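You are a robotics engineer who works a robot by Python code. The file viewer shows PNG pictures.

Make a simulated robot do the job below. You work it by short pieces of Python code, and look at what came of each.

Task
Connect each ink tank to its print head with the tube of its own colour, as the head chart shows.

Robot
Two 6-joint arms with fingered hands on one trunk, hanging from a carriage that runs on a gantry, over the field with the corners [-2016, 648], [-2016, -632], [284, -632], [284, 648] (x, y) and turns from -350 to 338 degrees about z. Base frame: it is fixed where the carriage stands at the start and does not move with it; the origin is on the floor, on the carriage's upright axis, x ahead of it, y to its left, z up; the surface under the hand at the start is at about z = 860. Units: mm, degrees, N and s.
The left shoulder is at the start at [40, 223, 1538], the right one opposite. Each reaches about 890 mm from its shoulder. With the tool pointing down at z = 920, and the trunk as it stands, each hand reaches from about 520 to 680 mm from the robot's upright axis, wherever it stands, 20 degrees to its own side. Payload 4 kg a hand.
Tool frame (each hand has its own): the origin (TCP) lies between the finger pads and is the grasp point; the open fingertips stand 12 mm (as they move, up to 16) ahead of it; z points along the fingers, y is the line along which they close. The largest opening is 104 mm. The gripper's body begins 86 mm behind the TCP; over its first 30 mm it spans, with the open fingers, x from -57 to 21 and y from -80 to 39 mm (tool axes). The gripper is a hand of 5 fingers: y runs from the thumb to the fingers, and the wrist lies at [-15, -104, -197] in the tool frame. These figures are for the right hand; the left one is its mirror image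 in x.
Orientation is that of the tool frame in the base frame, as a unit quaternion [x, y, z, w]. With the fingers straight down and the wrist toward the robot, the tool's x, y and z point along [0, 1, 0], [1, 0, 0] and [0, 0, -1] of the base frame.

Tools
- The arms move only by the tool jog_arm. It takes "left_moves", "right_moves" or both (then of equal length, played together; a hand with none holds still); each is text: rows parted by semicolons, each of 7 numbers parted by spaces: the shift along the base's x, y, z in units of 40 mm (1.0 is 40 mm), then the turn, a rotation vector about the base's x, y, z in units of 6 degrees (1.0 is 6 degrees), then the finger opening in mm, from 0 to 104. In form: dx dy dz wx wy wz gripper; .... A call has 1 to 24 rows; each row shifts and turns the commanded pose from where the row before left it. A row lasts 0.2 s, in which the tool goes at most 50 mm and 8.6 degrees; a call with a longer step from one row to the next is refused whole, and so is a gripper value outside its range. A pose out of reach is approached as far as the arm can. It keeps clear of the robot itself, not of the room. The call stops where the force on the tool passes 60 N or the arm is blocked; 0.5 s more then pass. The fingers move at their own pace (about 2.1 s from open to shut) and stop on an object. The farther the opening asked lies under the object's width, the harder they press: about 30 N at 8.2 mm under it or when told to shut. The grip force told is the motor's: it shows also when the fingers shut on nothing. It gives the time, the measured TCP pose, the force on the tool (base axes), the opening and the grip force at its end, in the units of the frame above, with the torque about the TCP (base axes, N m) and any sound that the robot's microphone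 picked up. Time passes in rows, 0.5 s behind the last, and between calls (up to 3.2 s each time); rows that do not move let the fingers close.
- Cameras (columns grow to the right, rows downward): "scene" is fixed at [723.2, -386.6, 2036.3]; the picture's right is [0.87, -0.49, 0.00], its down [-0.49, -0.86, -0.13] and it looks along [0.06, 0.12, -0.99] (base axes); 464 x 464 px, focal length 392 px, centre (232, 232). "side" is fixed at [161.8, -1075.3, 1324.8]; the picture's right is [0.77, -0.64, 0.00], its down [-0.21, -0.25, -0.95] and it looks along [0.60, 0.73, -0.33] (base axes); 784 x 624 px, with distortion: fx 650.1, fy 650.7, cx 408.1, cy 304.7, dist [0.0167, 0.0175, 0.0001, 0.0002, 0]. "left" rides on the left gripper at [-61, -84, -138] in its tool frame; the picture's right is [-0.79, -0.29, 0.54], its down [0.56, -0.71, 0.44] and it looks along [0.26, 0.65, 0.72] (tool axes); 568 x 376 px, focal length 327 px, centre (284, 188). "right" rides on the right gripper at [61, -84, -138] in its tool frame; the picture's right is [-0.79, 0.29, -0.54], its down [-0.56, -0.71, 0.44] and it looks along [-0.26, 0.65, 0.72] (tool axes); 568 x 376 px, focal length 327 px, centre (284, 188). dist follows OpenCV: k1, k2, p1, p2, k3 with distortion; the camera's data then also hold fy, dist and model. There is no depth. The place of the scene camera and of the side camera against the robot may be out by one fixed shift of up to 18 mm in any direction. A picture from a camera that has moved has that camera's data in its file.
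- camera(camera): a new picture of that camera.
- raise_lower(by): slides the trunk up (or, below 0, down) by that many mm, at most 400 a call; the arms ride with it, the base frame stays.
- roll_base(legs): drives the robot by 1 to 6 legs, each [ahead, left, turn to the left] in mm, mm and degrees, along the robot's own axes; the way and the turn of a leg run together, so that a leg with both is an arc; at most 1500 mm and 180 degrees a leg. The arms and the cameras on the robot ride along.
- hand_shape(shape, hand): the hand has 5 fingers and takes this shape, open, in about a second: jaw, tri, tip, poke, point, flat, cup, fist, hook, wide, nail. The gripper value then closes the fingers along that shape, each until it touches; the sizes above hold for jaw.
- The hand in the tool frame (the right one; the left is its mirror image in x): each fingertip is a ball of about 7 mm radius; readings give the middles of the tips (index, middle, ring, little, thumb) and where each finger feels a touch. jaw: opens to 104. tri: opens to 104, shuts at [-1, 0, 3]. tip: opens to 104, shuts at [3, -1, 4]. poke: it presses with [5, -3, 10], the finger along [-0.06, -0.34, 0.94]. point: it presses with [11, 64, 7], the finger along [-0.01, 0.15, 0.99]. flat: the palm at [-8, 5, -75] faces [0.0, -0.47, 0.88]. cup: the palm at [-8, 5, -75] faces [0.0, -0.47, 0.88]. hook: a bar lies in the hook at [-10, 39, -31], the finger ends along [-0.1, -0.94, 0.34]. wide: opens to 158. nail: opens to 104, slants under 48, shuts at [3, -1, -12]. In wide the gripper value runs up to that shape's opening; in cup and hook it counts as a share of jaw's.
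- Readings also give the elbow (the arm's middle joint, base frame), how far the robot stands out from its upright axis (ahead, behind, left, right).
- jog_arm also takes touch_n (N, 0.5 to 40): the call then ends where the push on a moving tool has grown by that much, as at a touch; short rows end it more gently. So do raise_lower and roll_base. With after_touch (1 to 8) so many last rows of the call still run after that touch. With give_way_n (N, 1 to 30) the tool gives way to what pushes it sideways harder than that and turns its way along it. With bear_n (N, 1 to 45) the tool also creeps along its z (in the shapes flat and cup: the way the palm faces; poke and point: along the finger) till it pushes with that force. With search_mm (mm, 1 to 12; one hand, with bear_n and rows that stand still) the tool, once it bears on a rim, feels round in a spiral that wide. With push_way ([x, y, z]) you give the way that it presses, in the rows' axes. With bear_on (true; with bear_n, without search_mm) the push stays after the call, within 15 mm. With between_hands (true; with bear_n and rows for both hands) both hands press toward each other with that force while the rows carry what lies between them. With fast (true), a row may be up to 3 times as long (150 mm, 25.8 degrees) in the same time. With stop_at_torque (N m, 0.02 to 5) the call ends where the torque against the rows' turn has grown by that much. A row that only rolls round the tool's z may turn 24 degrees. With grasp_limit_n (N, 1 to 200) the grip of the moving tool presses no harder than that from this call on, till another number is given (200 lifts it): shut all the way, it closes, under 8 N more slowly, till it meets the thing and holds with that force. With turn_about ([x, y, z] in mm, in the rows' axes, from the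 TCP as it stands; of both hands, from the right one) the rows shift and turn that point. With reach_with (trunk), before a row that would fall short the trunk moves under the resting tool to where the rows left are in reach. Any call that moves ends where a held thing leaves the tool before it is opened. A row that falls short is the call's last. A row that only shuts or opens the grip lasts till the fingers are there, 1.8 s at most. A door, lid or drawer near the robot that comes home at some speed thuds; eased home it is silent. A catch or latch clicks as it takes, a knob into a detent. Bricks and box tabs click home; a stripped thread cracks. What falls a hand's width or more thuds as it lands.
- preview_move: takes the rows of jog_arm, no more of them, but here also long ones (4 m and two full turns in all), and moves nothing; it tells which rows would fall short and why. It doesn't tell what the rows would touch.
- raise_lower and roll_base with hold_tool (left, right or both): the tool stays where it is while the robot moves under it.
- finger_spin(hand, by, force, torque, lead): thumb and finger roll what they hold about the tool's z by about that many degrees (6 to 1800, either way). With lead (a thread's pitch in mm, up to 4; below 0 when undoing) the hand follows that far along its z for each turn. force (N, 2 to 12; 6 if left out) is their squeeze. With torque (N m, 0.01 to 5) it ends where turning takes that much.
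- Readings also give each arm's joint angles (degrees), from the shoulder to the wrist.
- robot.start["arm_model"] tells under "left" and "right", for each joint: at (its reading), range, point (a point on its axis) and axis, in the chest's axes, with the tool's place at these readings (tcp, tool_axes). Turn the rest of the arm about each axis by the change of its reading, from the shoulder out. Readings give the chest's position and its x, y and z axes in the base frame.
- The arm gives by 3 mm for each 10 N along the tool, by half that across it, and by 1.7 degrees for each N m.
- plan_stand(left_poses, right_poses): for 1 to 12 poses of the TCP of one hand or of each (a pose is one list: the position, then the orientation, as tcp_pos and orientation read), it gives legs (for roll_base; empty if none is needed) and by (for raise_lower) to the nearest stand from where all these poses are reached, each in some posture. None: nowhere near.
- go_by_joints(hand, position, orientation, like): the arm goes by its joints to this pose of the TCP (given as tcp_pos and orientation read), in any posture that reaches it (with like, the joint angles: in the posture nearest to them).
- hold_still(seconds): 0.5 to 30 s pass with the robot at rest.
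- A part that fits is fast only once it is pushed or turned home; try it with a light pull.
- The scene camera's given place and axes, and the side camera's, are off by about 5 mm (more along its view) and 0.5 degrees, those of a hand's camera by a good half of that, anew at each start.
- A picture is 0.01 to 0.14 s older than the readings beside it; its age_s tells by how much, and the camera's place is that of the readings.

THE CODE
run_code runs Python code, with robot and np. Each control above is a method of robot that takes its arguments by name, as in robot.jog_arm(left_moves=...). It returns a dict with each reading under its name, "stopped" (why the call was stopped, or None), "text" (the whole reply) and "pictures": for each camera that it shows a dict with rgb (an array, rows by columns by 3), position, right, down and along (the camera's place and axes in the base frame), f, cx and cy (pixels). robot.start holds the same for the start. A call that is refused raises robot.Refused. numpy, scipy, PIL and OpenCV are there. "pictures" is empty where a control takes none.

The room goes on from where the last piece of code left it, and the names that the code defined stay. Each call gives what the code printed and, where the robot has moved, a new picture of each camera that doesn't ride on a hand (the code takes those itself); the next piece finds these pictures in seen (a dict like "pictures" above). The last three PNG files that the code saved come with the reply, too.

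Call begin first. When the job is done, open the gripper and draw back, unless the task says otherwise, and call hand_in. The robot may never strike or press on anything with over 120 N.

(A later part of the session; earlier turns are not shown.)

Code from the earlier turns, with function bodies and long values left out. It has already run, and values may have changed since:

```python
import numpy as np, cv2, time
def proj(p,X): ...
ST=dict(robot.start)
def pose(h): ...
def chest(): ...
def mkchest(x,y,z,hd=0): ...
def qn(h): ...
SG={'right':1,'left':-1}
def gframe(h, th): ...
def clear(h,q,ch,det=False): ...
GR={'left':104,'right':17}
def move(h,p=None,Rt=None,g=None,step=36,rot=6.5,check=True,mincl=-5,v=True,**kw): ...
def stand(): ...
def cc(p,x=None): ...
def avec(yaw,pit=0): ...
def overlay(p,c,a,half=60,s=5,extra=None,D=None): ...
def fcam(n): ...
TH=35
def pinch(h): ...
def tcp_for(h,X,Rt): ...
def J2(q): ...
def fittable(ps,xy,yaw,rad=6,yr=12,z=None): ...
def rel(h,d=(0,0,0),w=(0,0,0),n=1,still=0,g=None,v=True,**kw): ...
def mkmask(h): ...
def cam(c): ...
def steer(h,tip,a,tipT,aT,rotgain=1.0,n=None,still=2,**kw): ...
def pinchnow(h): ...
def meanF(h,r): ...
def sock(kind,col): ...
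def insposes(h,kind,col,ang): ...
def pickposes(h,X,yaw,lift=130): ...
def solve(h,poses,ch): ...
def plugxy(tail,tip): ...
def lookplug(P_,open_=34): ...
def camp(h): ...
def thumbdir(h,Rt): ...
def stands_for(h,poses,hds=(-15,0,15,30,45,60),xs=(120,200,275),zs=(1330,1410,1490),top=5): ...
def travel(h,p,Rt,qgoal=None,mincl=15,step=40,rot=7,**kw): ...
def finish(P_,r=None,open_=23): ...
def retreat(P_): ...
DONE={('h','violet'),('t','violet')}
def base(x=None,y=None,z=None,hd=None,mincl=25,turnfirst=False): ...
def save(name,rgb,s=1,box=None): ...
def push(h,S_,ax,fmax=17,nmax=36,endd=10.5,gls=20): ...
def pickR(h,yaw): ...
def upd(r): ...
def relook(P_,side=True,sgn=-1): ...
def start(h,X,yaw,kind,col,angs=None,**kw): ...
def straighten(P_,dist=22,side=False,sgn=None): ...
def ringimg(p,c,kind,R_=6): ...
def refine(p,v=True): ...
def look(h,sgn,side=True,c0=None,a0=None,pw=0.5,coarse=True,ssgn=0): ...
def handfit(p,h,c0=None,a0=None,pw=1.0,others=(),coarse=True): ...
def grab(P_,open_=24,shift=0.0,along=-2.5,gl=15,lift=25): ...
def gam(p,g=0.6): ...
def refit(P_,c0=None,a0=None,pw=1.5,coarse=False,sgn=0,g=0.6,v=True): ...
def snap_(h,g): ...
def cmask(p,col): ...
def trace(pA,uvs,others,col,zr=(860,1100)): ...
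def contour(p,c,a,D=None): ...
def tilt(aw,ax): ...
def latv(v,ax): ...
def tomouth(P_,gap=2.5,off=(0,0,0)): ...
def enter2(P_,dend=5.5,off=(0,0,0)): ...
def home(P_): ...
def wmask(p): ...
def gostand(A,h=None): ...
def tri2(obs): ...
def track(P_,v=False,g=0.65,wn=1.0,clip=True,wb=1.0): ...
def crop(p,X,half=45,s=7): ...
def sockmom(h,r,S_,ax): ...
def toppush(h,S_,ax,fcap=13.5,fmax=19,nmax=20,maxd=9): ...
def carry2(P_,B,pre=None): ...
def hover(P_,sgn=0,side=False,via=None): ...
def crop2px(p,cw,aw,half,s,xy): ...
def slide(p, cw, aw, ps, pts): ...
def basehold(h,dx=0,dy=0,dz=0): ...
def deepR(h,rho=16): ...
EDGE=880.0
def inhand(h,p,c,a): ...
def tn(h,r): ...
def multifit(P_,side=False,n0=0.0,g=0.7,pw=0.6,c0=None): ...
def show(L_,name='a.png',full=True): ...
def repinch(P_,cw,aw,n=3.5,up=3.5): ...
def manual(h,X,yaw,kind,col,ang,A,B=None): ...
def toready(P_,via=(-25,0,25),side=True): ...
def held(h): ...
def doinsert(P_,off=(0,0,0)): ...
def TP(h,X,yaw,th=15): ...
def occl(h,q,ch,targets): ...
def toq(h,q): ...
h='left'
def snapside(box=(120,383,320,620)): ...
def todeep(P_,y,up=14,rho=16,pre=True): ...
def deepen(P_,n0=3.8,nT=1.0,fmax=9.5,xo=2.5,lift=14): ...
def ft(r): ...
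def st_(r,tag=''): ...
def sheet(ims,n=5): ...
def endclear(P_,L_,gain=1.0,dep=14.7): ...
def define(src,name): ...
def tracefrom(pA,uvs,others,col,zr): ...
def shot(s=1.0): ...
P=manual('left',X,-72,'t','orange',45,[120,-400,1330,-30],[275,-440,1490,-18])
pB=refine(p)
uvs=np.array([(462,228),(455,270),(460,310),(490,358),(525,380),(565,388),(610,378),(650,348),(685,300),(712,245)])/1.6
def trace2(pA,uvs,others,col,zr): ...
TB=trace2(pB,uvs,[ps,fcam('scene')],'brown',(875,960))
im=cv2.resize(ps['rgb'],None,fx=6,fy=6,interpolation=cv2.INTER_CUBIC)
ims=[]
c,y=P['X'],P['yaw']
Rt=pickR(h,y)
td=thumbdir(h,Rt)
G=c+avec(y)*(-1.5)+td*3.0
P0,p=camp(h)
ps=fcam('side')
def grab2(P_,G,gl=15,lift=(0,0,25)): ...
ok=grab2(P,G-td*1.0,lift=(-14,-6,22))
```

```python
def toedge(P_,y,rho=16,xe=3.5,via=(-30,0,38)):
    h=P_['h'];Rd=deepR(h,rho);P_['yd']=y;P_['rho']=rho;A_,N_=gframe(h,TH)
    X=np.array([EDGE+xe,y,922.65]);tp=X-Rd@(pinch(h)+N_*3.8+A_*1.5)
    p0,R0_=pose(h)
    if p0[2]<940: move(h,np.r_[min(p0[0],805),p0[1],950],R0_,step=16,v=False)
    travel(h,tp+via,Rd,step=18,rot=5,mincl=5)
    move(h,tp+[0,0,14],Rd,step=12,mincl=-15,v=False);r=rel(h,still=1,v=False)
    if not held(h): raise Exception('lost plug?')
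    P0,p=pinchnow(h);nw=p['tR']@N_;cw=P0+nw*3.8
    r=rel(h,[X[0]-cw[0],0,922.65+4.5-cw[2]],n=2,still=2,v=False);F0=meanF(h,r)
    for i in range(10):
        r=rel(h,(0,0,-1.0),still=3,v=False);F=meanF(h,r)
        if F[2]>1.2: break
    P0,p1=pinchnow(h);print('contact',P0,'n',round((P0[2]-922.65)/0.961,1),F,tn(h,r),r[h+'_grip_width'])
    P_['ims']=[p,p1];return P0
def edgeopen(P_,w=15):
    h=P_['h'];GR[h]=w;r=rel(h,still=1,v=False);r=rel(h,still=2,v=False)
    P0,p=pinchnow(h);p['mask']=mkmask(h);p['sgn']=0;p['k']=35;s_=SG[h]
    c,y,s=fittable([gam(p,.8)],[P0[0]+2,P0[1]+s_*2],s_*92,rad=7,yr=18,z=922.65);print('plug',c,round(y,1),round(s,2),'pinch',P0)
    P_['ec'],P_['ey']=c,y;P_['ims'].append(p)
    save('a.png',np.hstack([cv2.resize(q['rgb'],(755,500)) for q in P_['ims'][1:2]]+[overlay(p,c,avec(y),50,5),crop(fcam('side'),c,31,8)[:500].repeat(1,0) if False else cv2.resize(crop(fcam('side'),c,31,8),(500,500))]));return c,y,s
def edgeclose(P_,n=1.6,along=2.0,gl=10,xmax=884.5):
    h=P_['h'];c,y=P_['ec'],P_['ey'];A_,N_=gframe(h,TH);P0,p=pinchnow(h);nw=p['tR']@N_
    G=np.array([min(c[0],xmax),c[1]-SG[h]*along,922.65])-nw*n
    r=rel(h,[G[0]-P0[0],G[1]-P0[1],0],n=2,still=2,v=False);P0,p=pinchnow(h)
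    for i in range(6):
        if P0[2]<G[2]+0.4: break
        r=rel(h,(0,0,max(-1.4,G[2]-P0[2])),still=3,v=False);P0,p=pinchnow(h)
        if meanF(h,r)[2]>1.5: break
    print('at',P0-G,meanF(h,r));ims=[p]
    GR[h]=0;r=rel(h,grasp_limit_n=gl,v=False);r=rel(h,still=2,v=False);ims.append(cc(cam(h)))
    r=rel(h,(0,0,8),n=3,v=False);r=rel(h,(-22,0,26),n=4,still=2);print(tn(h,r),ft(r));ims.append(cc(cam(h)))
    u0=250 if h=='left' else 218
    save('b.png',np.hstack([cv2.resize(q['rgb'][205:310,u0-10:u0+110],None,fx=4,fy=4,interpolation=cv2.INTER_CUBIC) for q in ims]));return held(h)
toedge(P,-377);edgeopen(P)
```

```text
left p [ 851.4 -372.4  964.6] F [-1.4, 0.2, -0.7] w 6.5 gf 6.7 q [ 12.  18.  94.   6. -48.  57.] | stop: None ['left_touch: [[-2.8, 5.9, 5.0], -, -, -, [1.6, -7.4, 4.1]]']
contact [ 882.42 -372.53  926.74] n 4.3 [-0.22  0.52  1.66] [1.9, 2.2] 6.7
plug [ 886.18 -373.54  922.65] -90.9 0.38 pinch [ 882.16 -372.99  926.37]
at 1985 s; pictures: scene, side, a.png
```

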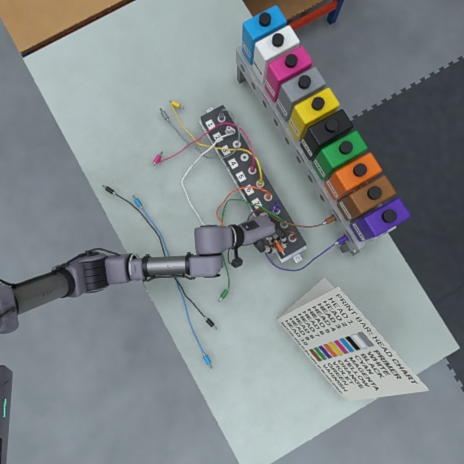

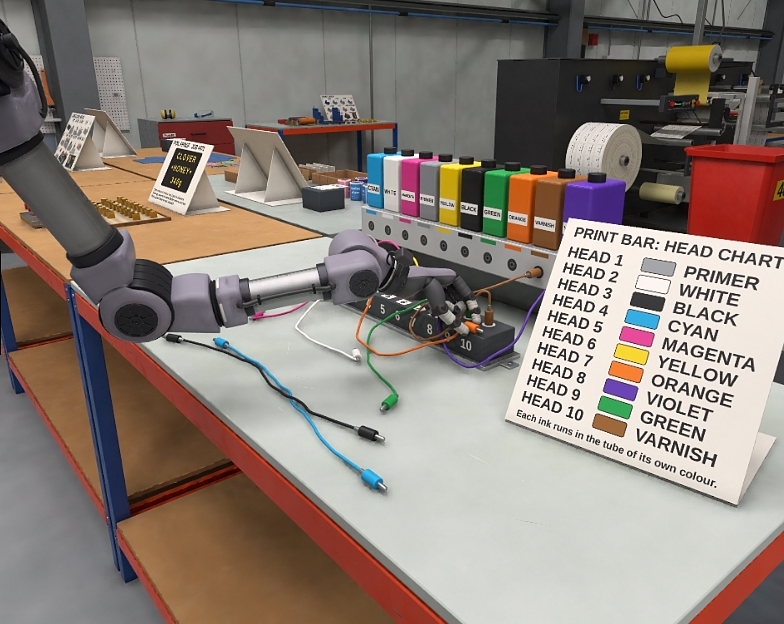

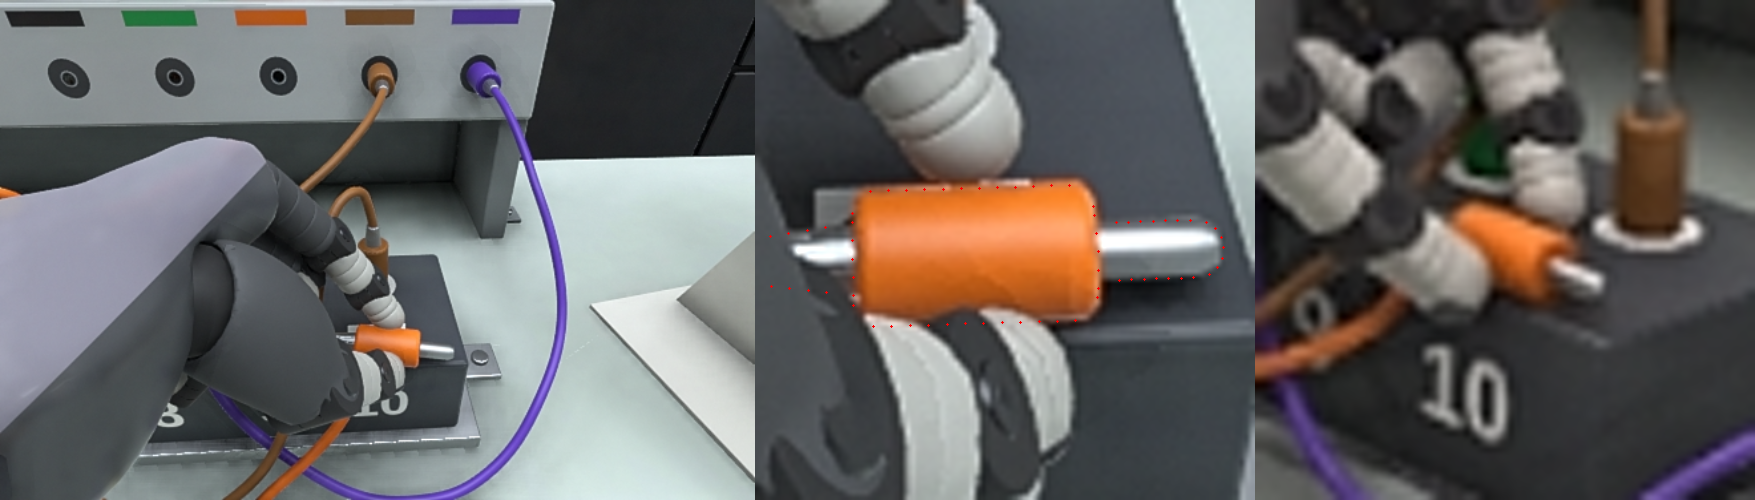

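```python
def turnhold(h,dh):
    a=stand();b=a+[0,0,0,dh];o='left' if h=='right' else 'right'
    for t in np.linspace(0,1,6):
        if clear(o,qn(o),mkchest(*(a*(1-t)+b*t)))<20: raise Exception('other arm')
    r=upd(robot.roll_base(legs=[[0,0,float(dh)]],hold_tool=h));print(r['stopped'],'stand',stand(),pose(h)[0])
def totank(P_,B,xm=835,zm=1045):
    h=P_['h'];IP=insposes(h,'t',P_['col'],P_['ang']);S_,ax_=sock('t',P_['col']);Rt=IP[0][1]
    p0=pose(h)[0];rel(h,(xm-p0[0],0,1005-p0[2]),n=5,v=False)
    basehold(h,dz=1440-stand()[2])
    if abs(B[3]-stand()[3])>2: turnhold(h,B[3]-stand()[3])
    dy=B[1]-stand()[1]
    Xm=tcp_for(h,[xm,S_[1]-dy-5,zm],Rt)
    travel(h,Xm,Rt,step=18,rot=4.5)
    if not held(h): raise Exception('lost plug?')
    basehold(h,dz=B[2]-stand()[2])
    base(x=stand()[0]+75,y=B[1]);basehold(h,dx=B[0]-stand()[0])
    P_['B']=stand();return toready(P_,via=(-5,0,0),side=True)
ok=edgeclose(P,along=1.5)
if ok: L=totank(P,[275,-410,1490,-23])
```

```text
at [-0.66 -0.09 -0.24] [-0.32  0.23  0.39]
left p [ 863.5 -367.8  960. ] F [-0.3, 0.1, 0.3] w 6.6 gf 9.8 q [ 13.  18.  91.   6. -45.  57.] | stop: None ['left_touch: [[-5.2, 6.3, 3.1], -, -, -, [-0.3, -6.6, 3.4]]']
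[-0.4, 1.6] [ -0.1 -10.7   1.4  -1.9  12.    2.3]
None
stand [ 116.9 -391.5 1435.1  -29.6] [ 833.8 -367.7 1003.5]
None stand [ 116.6 -394.9 1435.1  -22.9] [ 834.  -367.5 1004. ]
left p [ 827.7 -305.7 1044.4] F [-0.4, 0.0, 0.2] w 6.5 gf 10.1 q [ 28.   9.  85.   5. -95. 145.] | stop: None ['left_touch: [[-5.6, 5.7, 4.4], -, -, -, [0.0, -7.2, 2.9]]']
None
stand [ 116.6 -394.9 1488.3  -22.9] [ 828.3 -308.1 1044.1]
stand [ 192.2 -413.  1487.2  -23. ]
None
stand [ 278.2 -411.2 1487.3  -23.2] [ 905.3 -325.  1043.1]
left p [ 906.4 -317.3 1077.4] F [0.0, 0.4, 0.5] w 6.6 gf 10.2 q [ 14.   7. 102.   3. -99. 147.] | stop: None ['left_touch: [[-4.9, 6.0, 3.8], -, -, -, [-0.1, -7.3, 3.7]]']
left p [ 974.4 -316.   989.2] F [-0.07, 0.08, 0.03] w 7.2 gf 9.9 q [ 22.   8.  74.   4. -77. 145.] | stop: None ['left_touch: [[-4.2, 6.0, 3.9], -, -, -, [0.8, -8.5, 2.9]]']
alts(n,tilt,s) [(np.float64(2.7), np.float64(1.0), np.float64(0.569)), (np.float64(2.8), np.float64(1.0), np.float64(0.569)), (np.float64(2.8), np.float64(0.9), np.float64(0.569)), (np.float64(2.8), np.float64(0.9), np.float64(0.569))]
inhand [-0.02 -1.07  2.73] [9.71 0.98]
[0.8, 1.6] tip-S [-36.97  -5.01  -1.28] [ 0.98 -0.13  0.11]
at 2011 s; pictures: scene, side, b.png, a.png
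```

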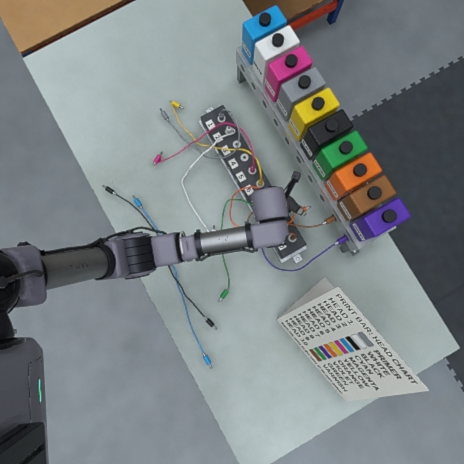

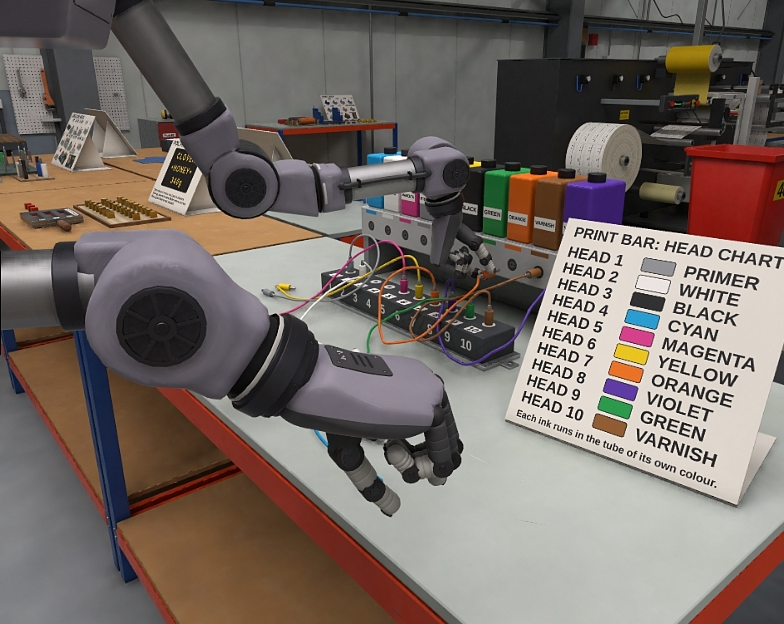

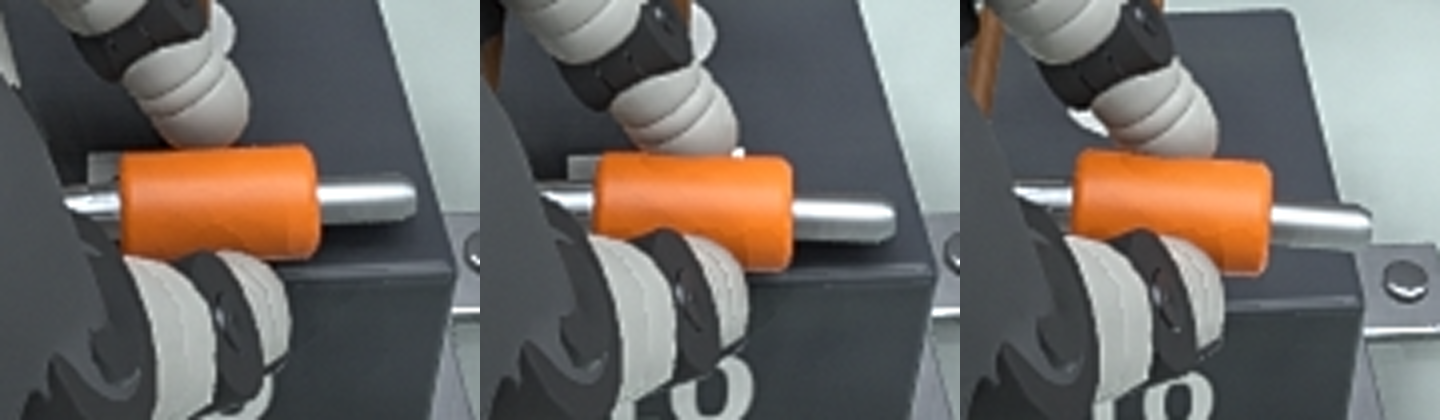

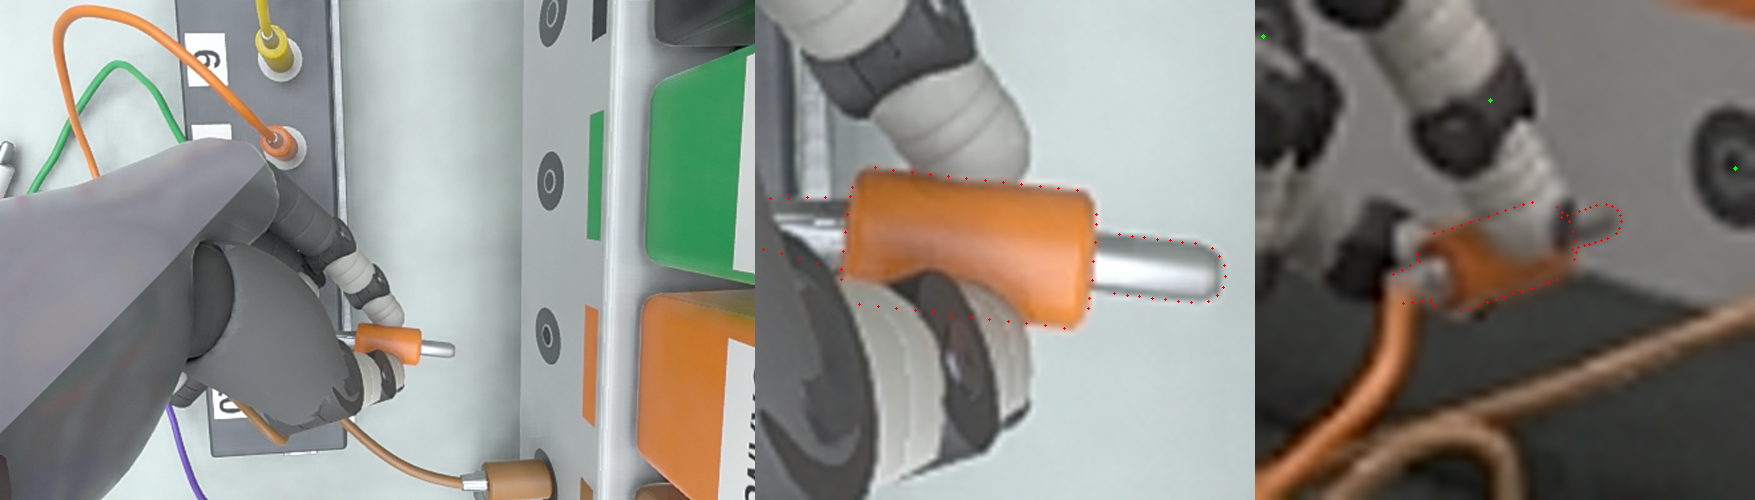

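```python
def align2(P_,side=True):
    h=P_['h'];S_,ax_=sock(P_['kind'],P_['col']);L_=P_['L']
    steer(h,L_['tip'],L_['aw'],S_-ax_*18,ax_,rotgain=0.8,v=False)
    L_=multifit(P_,side=side,n0=2.7);print(L_['tip']-S_,L_['aw'])
    steer(h,L_['tip'],L_['aw'],S_-ax_*7,ax_,rotgain=0.5,v=False)
    L_=multifit(P_,side=side,n0=2.7);print(L_['tip']-S_,L_['aw'],ft(ST));show(L_)
    return held(h) and tilt(L_['aw'],ax_)<7 and np.linalg.norm(latv(L_['tip']-S_,ax_))<3
def pushhome(P_,gls=13,endd=9.5):
    h=P_['h'];S_,ax_=sock(P_['kind'],P_['col'])
    snap,r,PS=push(h,S_,ax_,gls=gls,fmax=18,endd=endd);ims=[overlay(gam(PS[-1],.8),S_-ax_*13,ax_,50,4)]
    try:
        if not snap: print('NO SNAP');return False
        g,cw,aw=finish(P_,r);ims.append(P_['imF'])
        if g>1.2: print('GAP?',g);return False
        retreat(P_);DONE.add((P_['kind'],P_['col']));print('DONE',P_['kind'],P_['col'])
        ims.append(cv2.resize(cc(cam(h))['rgb'],(604,400)));return True
    finally: save('c.png',np.hstack(ims))
def tankin(P_,side=True):
    h=P_['h'];S_,ax_=sock(P_['kind'],P_['col'])
    if not align2(P_,side): print('PAUSE');return False
    L_=tomouth(P_)
    if not held(h) or L_['s']<0.17 or np.linalg.norm(latv(L_['ball']-S_,ax_))>1.8: print('PAUSE2');show(L_);return False
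    if not enter2(P_,dend=7.5): return False
    return pushhome(P_)
VERB=False
tankin(P)
```

```text
alts(n,tilt,s) [(np.float64(2.5), np.float64(-1.8), np.float64(0.592)), (np.float64(2.5), np.float64(-1.8), np.float64(0.592)), (np.float64(2.5), np.float64(-1.7), np.float64(0.592)), (np.float64(2.5), np.float64(-1.8), np.float64(0.592))]
inhand [ 0.51 -1.11  2.49] [ 7.91 -1.76]
[-16.63   2.4    0.73] [1.   0.03 0.03]
alts(n,tilt,s) [(np.float64(2.3), np.float64(-1.1), np.float64(0.537)), (np.float64(2.3), np.float64(-1.1), np.float64(0.537)), (np.float64(2.8), np.float64(-4.7), np.float64(0.522)), (np.float64(3.2), np.float64(-5.7), np.float64(0.52))]
inhand [ 0.5  -1.14  2.3 ] [ 7.56 -1.11]
[-7.75  0.22  0.33] [1.   0.01 0.01] [  0.6 -11.8  -0.4  -2.6  13.1   2.7]
mouth: ball off [ 0.    0.16 -0.5 ] gap 3.5 axis [ 1.  0. -0.] tilt 0.3 s 0.43
[-2.5 0.5 l[0.2 0.2] t0] [-1.1 -0.1 l[0.1 0. ] t2] [1.7 0.3 l[0.5 0.1] t5] [1.6 -0.1 l[0.1 0.1] t2] [3.0 0.5 l[0.2 0.5] t1] [4.2 1.6 l[0.1 0.4] t2] [4.9 3.1 l[0.2 0.8] t3] [4.7 3.0 l[0.4 0.7] t2] [5.3 3.7 l[0.  0.8] t2] [5.6 3.9 l[-0.1  0.7] t4] [5.3 3.9 l[0.6 0.4] t1] [5.7 4.5 l[0.6 0.7] t1] entered ball [ 2.6  -0.56 -0.25] axis [1.   0.01 0.01] [-4.53  0.64  0.74]
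15 steps [16.2 14.3N e(2.7,-1.2) F(1.7,-1.9) u(0.01,-0.02) w5.5 g23 s0.7] [16.2 14.6N e(2.7,-1.2) F(1.8,-1.9) u(0.02,-0.02) w5.5 g22 s0.7] [12.3 9.3N e(2.2,-2.7) F(-0.3,0.0) u(0.02,-0.04) w5.7 g22 s0.7 ['heard: snap']]
pressed [-15.33  -0.13   2.68] []
unloaded [-3.59  0.12 -1.43]
gap,tilt,off [ 0.72  0.74 -0.73  0.42  0.86] s 0.59
left p [ 947.7 -284.6 1110.6] F [0.7, 0.2, 1.1] w 22.4 gf 0.0 q [  23.   14.   96.   10. -107.  152.] | stop: None []
DONE t orange
at 2055 s; pictures: scene, side, a.png, b.png, c.png
```

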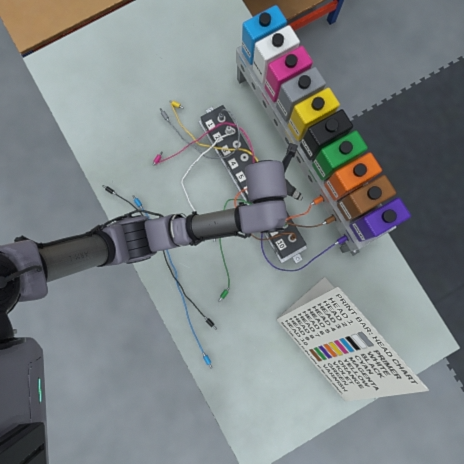

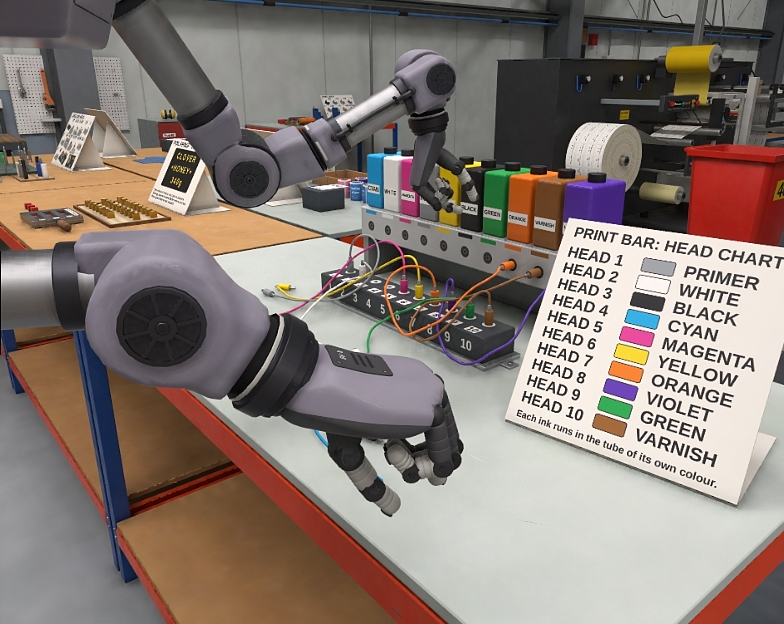

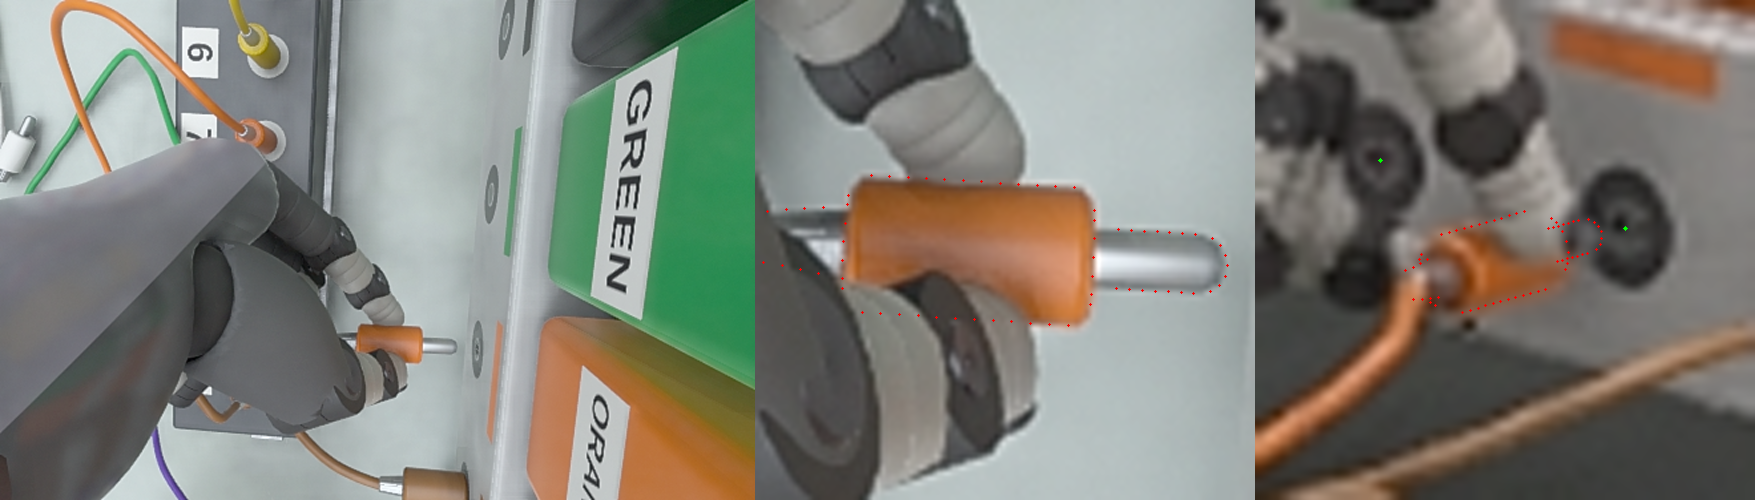

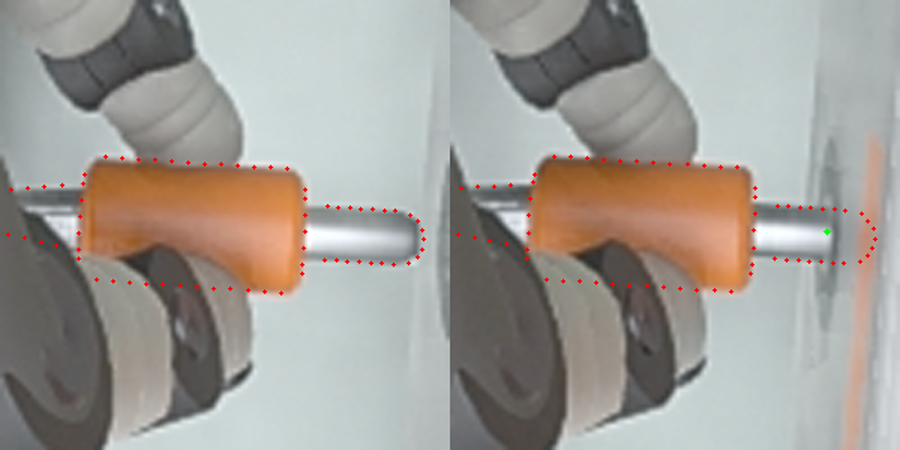

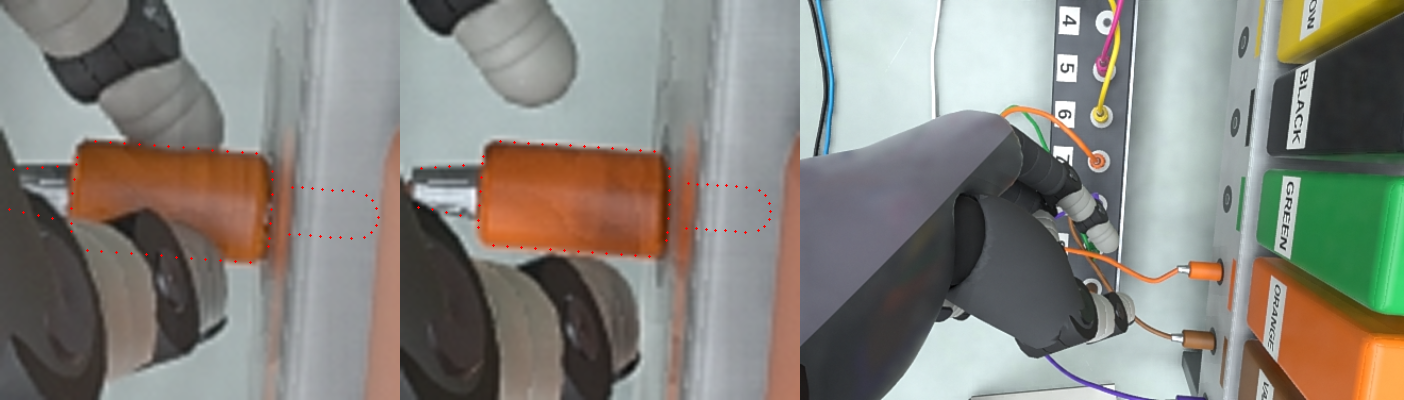

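```python
X,yaw=plugxy((224,295),(219,301));print(X,yaw)
Rd=deepR(h);DP=lambda y:[(tcp_for(h,[855,y,965],Rd),Rd),(tcp_for(h,[882.5,y,922],Rd),Rd)]
res=stands_for(h,pickposes(h,X,yaw)+DP(-375),hds=(15,30,45),xs=(50,120),zs=(1330,1410),top=6)
```

```text
[ 680.66 -413.59  867.3 ] -159.76160445040085
65.0 [ 120. -450. 1330.  -30.] [ 12.  30.  88.  69. -83. -13.] [49, 14, 142, 56, 9] 31
65.0 [  50. -300. 1330.  -45.] [ 19.  32.  77.  67. -75.  -8.] [49, 14, 142, 56, 9] 31
65.0 [ 120. -300. 1330.  -45.] [  6.  32.  95.  65. -72.   2.] [49, 14, 142, 56, 9] 31
65.0 [ 120. -225. 1330.  -45.] [ 16.  20.  88.  53. -76.   1.] [49, 14, 128, 56, 9] 31
63.5 [  50. -225. 1330.  -45.] [ 28.  22.  68.  57. -76.  -8.] [49, 14, 142, 56, 9] 31
63.1 [ 120. -150. 1330.  -45.] [ 25.  10.  77.  44. -76.  -1.] [49, 14, 131, 56, 9] 31
at 2055 s; pictures: none, as the robot has not moved
```

```python
P=manual('left',X,yaw,'t','green',45,[120,-440,1330,-30],[275,-350,1490,-23])
def topick(P_,mid=(760,-300,1080)):
    h=P_['h'];A=P_['A']
    base(x=A[0],y=A[1])
    if abs(stand()[3]-A[3])>2: base(hd=A[3])
    p_,R_=TP(h,np.r_[P_['X'][:2]+[20,40],1130],np.clip(P_['yaw'],-130,-30) if h=='left' else np.clip(P_['yaw'],30,130),25)
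    o=solve(h,[(p_,R_)],chest());travel(h,p_,R_,o[1][0] if o else None)
    base(z=A[2]);return lookplug(P_)
topick(P)
```

```text
pick 65.0 [ 13.  28.  88.  68. -83. -12.] ins 57.5 [ 33.   9.  56.   5. -71. 142.] {'table': (117, 17), 'bar': (64, 17), 'rack': (23, 19), 'tanks': (11, 18), 'cam': (831, 0), 'bench2': (758, 11), 'chart': (215, 10)}
stand [ 119.5 -440.1 1487.3  -23. ]
stand [ 113.5 -439.3 1487.3  -30.1]
left p [ 704.4 -369.6 1129.5] F [-0.5, 0.2, -0.1] w 22.4 gf 0.0 q [ -4.  46. 119.  52. -64.  34.] | stop: None []
stand [ 113.6 -439.3 1332.4  -30.1]
left p [ 719.3 -399.1  995.3] F [-0.4, 0.6, 0.4] w 32.1 gf 0.1 q [ 22.  37.  94.  76. -92.  -1.] | stop: None []
plug [ 682.01 -412.71  867.3 ] -156.2 0.49
at 2068 s; pictures: scene, side, a.png
```

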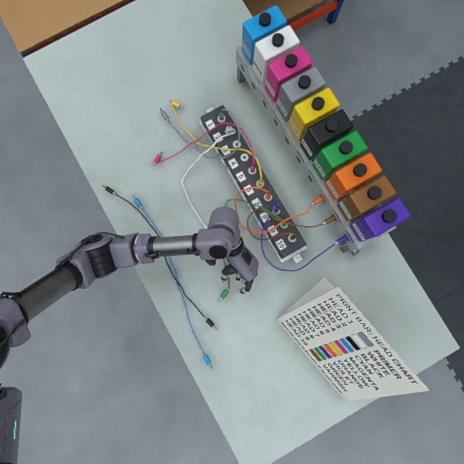

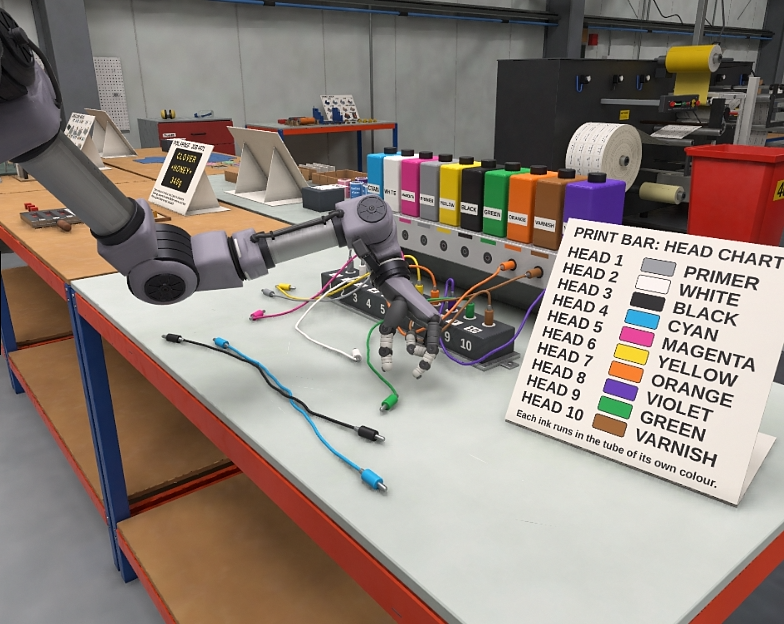

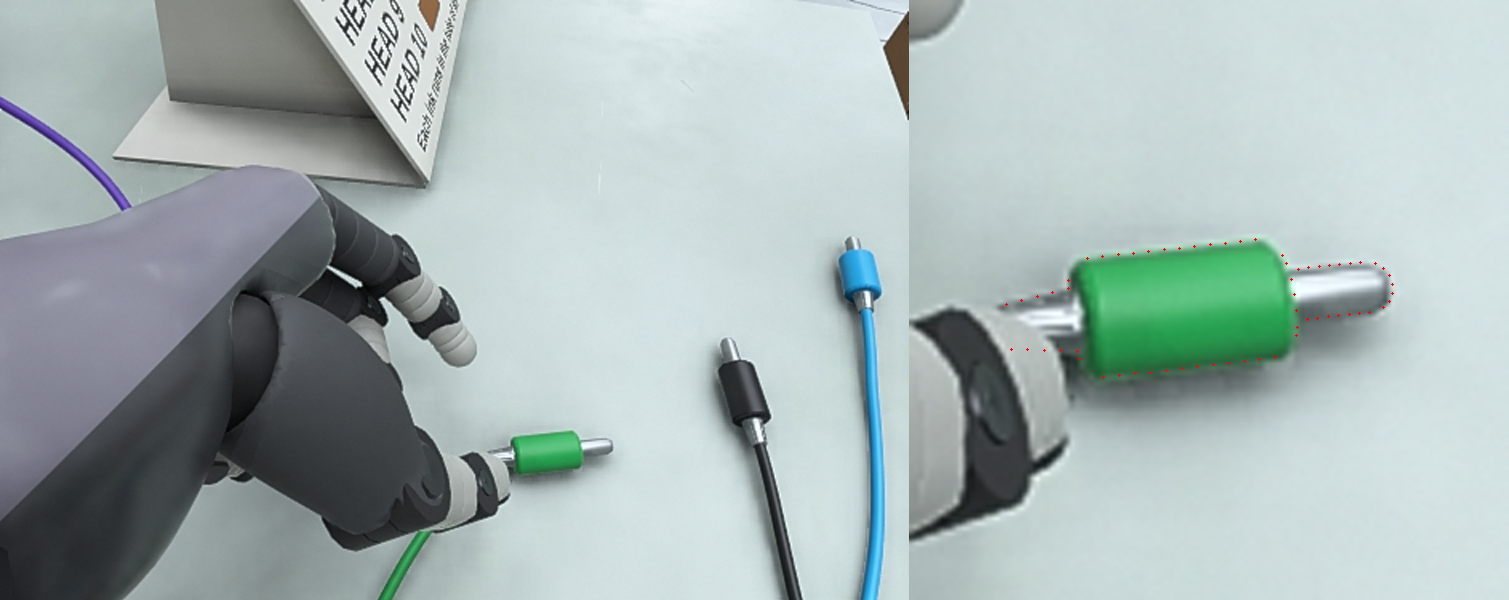

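```python
ok=grab(P);print(ok,tn(h,ST))
if held(h):
    move(h,*TP(h,[760,-395,950],-120,35),step=16,rot=5,v=False)
    toedge(P,-377);edgeopen(P)
```

```text
touch at [-1.46  0.97  0.66] [-0.34  0.03  2.91] [[-3.1, 19.5, 12.5], None, None, None, None]
left p [ 688.3 -408.6  872.7] F [-1.23, 0.93, 5.13] w 6.5 gf 14.9 q [ 12.  29.  89.  68. -80. -10.] | stop: None ['left_touch: [[-3.8, 4.2, 5.8], -, -, -, [1.7, -10.2, 5.2]]']
left p [ 687.3 -409.   893.5] F [-0.53, 0.1, -0.08] w 8.4 gf 6.6 q [ 11.  31.  93.  69. -82.  -7.] | stop: None ['left_touch: [[-3.3, 5.1, 5.6], -, -, -, [-0.8, -8.9, 3.8]]']
[-5.9, 8.9, 5.0] [0.7, -14.4, 3.2] []
handfit c(a,b,n)=[ 2.3  -0.55  3.57] ang(b,n)=[ 3.57 -0.26] tip=[29.94  1.17  3.44] s=0.309
True [2.6, 1.5]
left p [ 851.2 -372.2  964.8] F [0.9, 0.0, 0.6] w 6.8 gf 6.9 q [  7.  26.  97.  12. -45.  61.] | stop: None ['left_touch: [[-4.5, 4.9, 4.8], -, -, -, [-1.1, -9.1, 4.9]]']
contact [ 881.91 -375.41  926.97] n 4.5 [0.14 0.06 1.87] [1.8, 4.0] 7.0
plug [ 884.84 -376.8   922.65] -85.0 0.34 pinch [ 882.01 -374.75  926.21]
at 2093 s; pictures: scene, side, c.png, a.png
```

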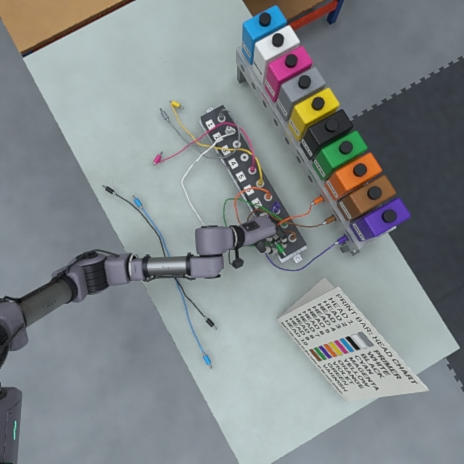

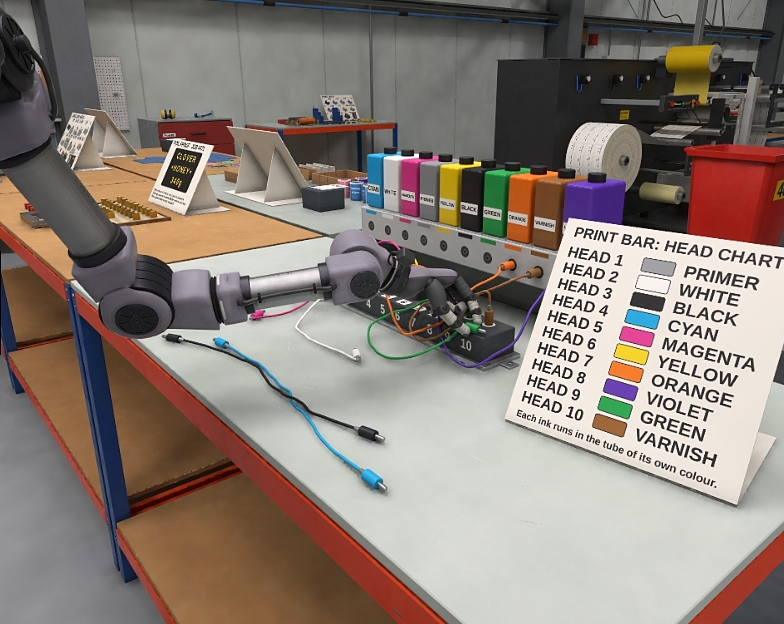

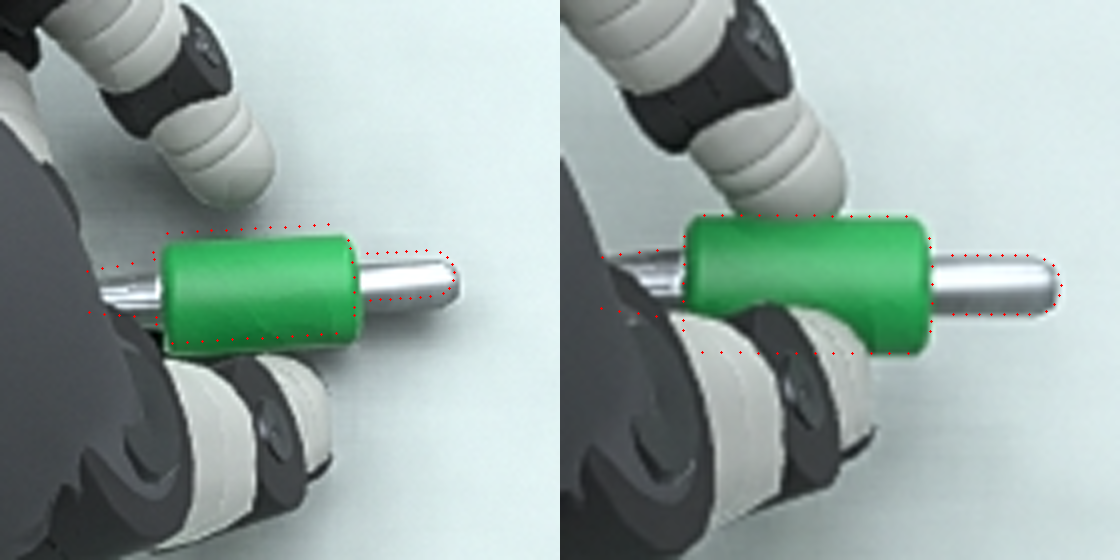

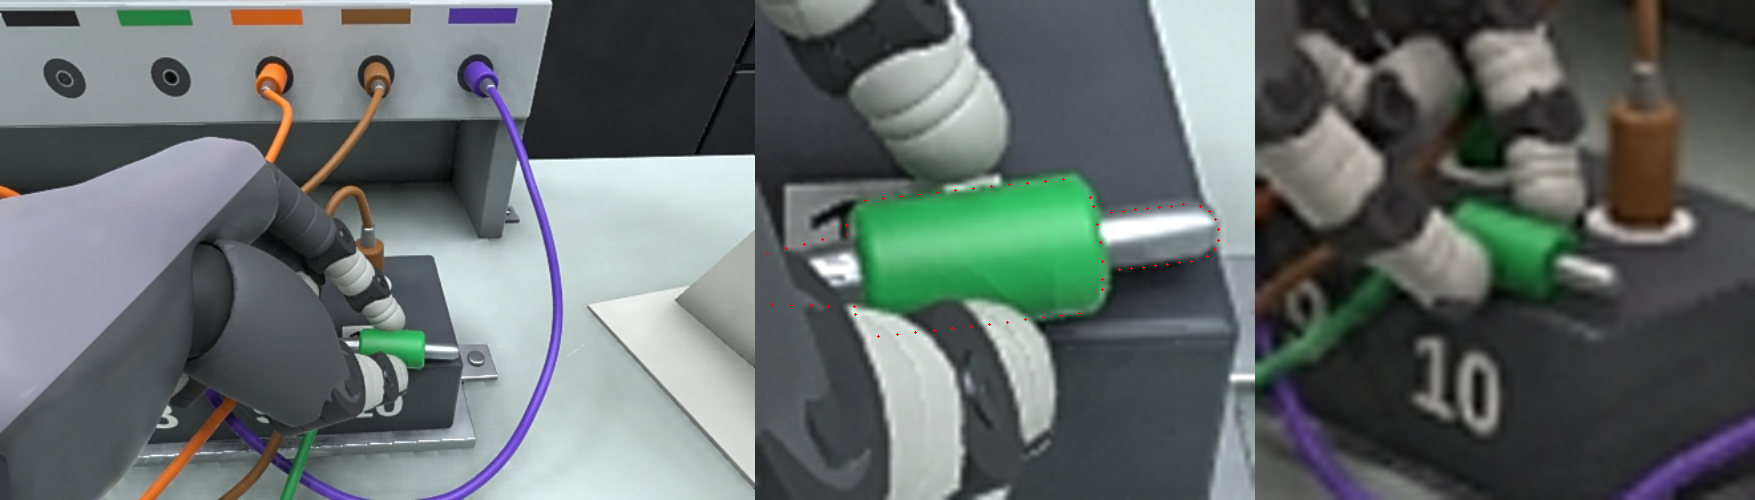

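```python
ok=edgeclose(P,along=1.5)
if ok: L=totank(P,[275,-350,1490,-23])
```

```text
at [ 0.75  0.5  -0.67] [-0.65  0.02  0.69]
left p [ 862.6 -369.9  959. ] F [-0.41, -0.06, -0.13] w 4.3 gf 10.1 q [  9.  26.  93.  12. -43.  60.] | stop: None ['left_touch: [[-5.1, 5.5, 4.5], -, -, -, [2.0, -7.2, 2.9]]']
[0.7, 2.4] [ -0.2 -11.4   1.5  -2.5  12.3   2.1]
None
stand [ 113.6 -439.3 1438.7  -30.1] [ 835.5 -372.  1005.7]
None stand [ 115.1 -442.7 1438.6  -23. ] [ 835.7 -372.1 1006.1]
left p [ 831.7 -350.6 1043.5] F [0.6, 1.4, -0.8] w 3.8 gf 10.2 q [ 28.   9.  84.   5. -94. 145.] | stop: None ['left_touch: [[-5.0, 5.9, 3.9], -, -, -, [1.0, -7.4, 3.2]]']
None
stand [ 115.2 -442.7 1488.1  -23. ] [ 831.9 -351.9 1043.6]
stand [ 190.6 -349.7 1489.1  -23. ]
None
stand [ 270.8 -347.3 1488.   -23.1] [ 904.1 -262.2 1044.1]
left p [ 906.7 -252.9 1074.9] F [0.0, 0.0, 0.6] w 3.8 gf 10.0 q [ 14.   8. 102.   3. -98. 147.] | stop: None ['left_touch: [[-4.4, 5.6, 4.4], -, -, -, [1.3, -7.2, 2.3]]']
left p [ 973.1 -257.1  990. ] F [0.1, 0.07, -0.19] w 3.8 gf 10.7 q [ 22.   8.  73.   4. -78. 145.] | stop: None ['left_touch: [[-4.9, 5.7, 4.3], -, -, -, [1.1, -7.6, 2.7]]']
alts(n,tilt,s) [(np.float64(3.5), np.float64(4.0), np.float64(0.584)), (np.float64(4.8), np.float64(0.7), np.float64(0.57)), (np.float64(4.9), np.float64(0.5), np.float64(0.569)), (np.float64(5.6), np.float64(12.2), np.float64(0.525))]
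inhand [ 1.3  -1.37  3.5 ] [4.23 4.01]
[0.7, 1.7] tip-S [-36.62  -6.67  -2.65] [ 1.  -0.1  0. ]
at 2121 s; pictures: scene, side, b.png, a.png
```

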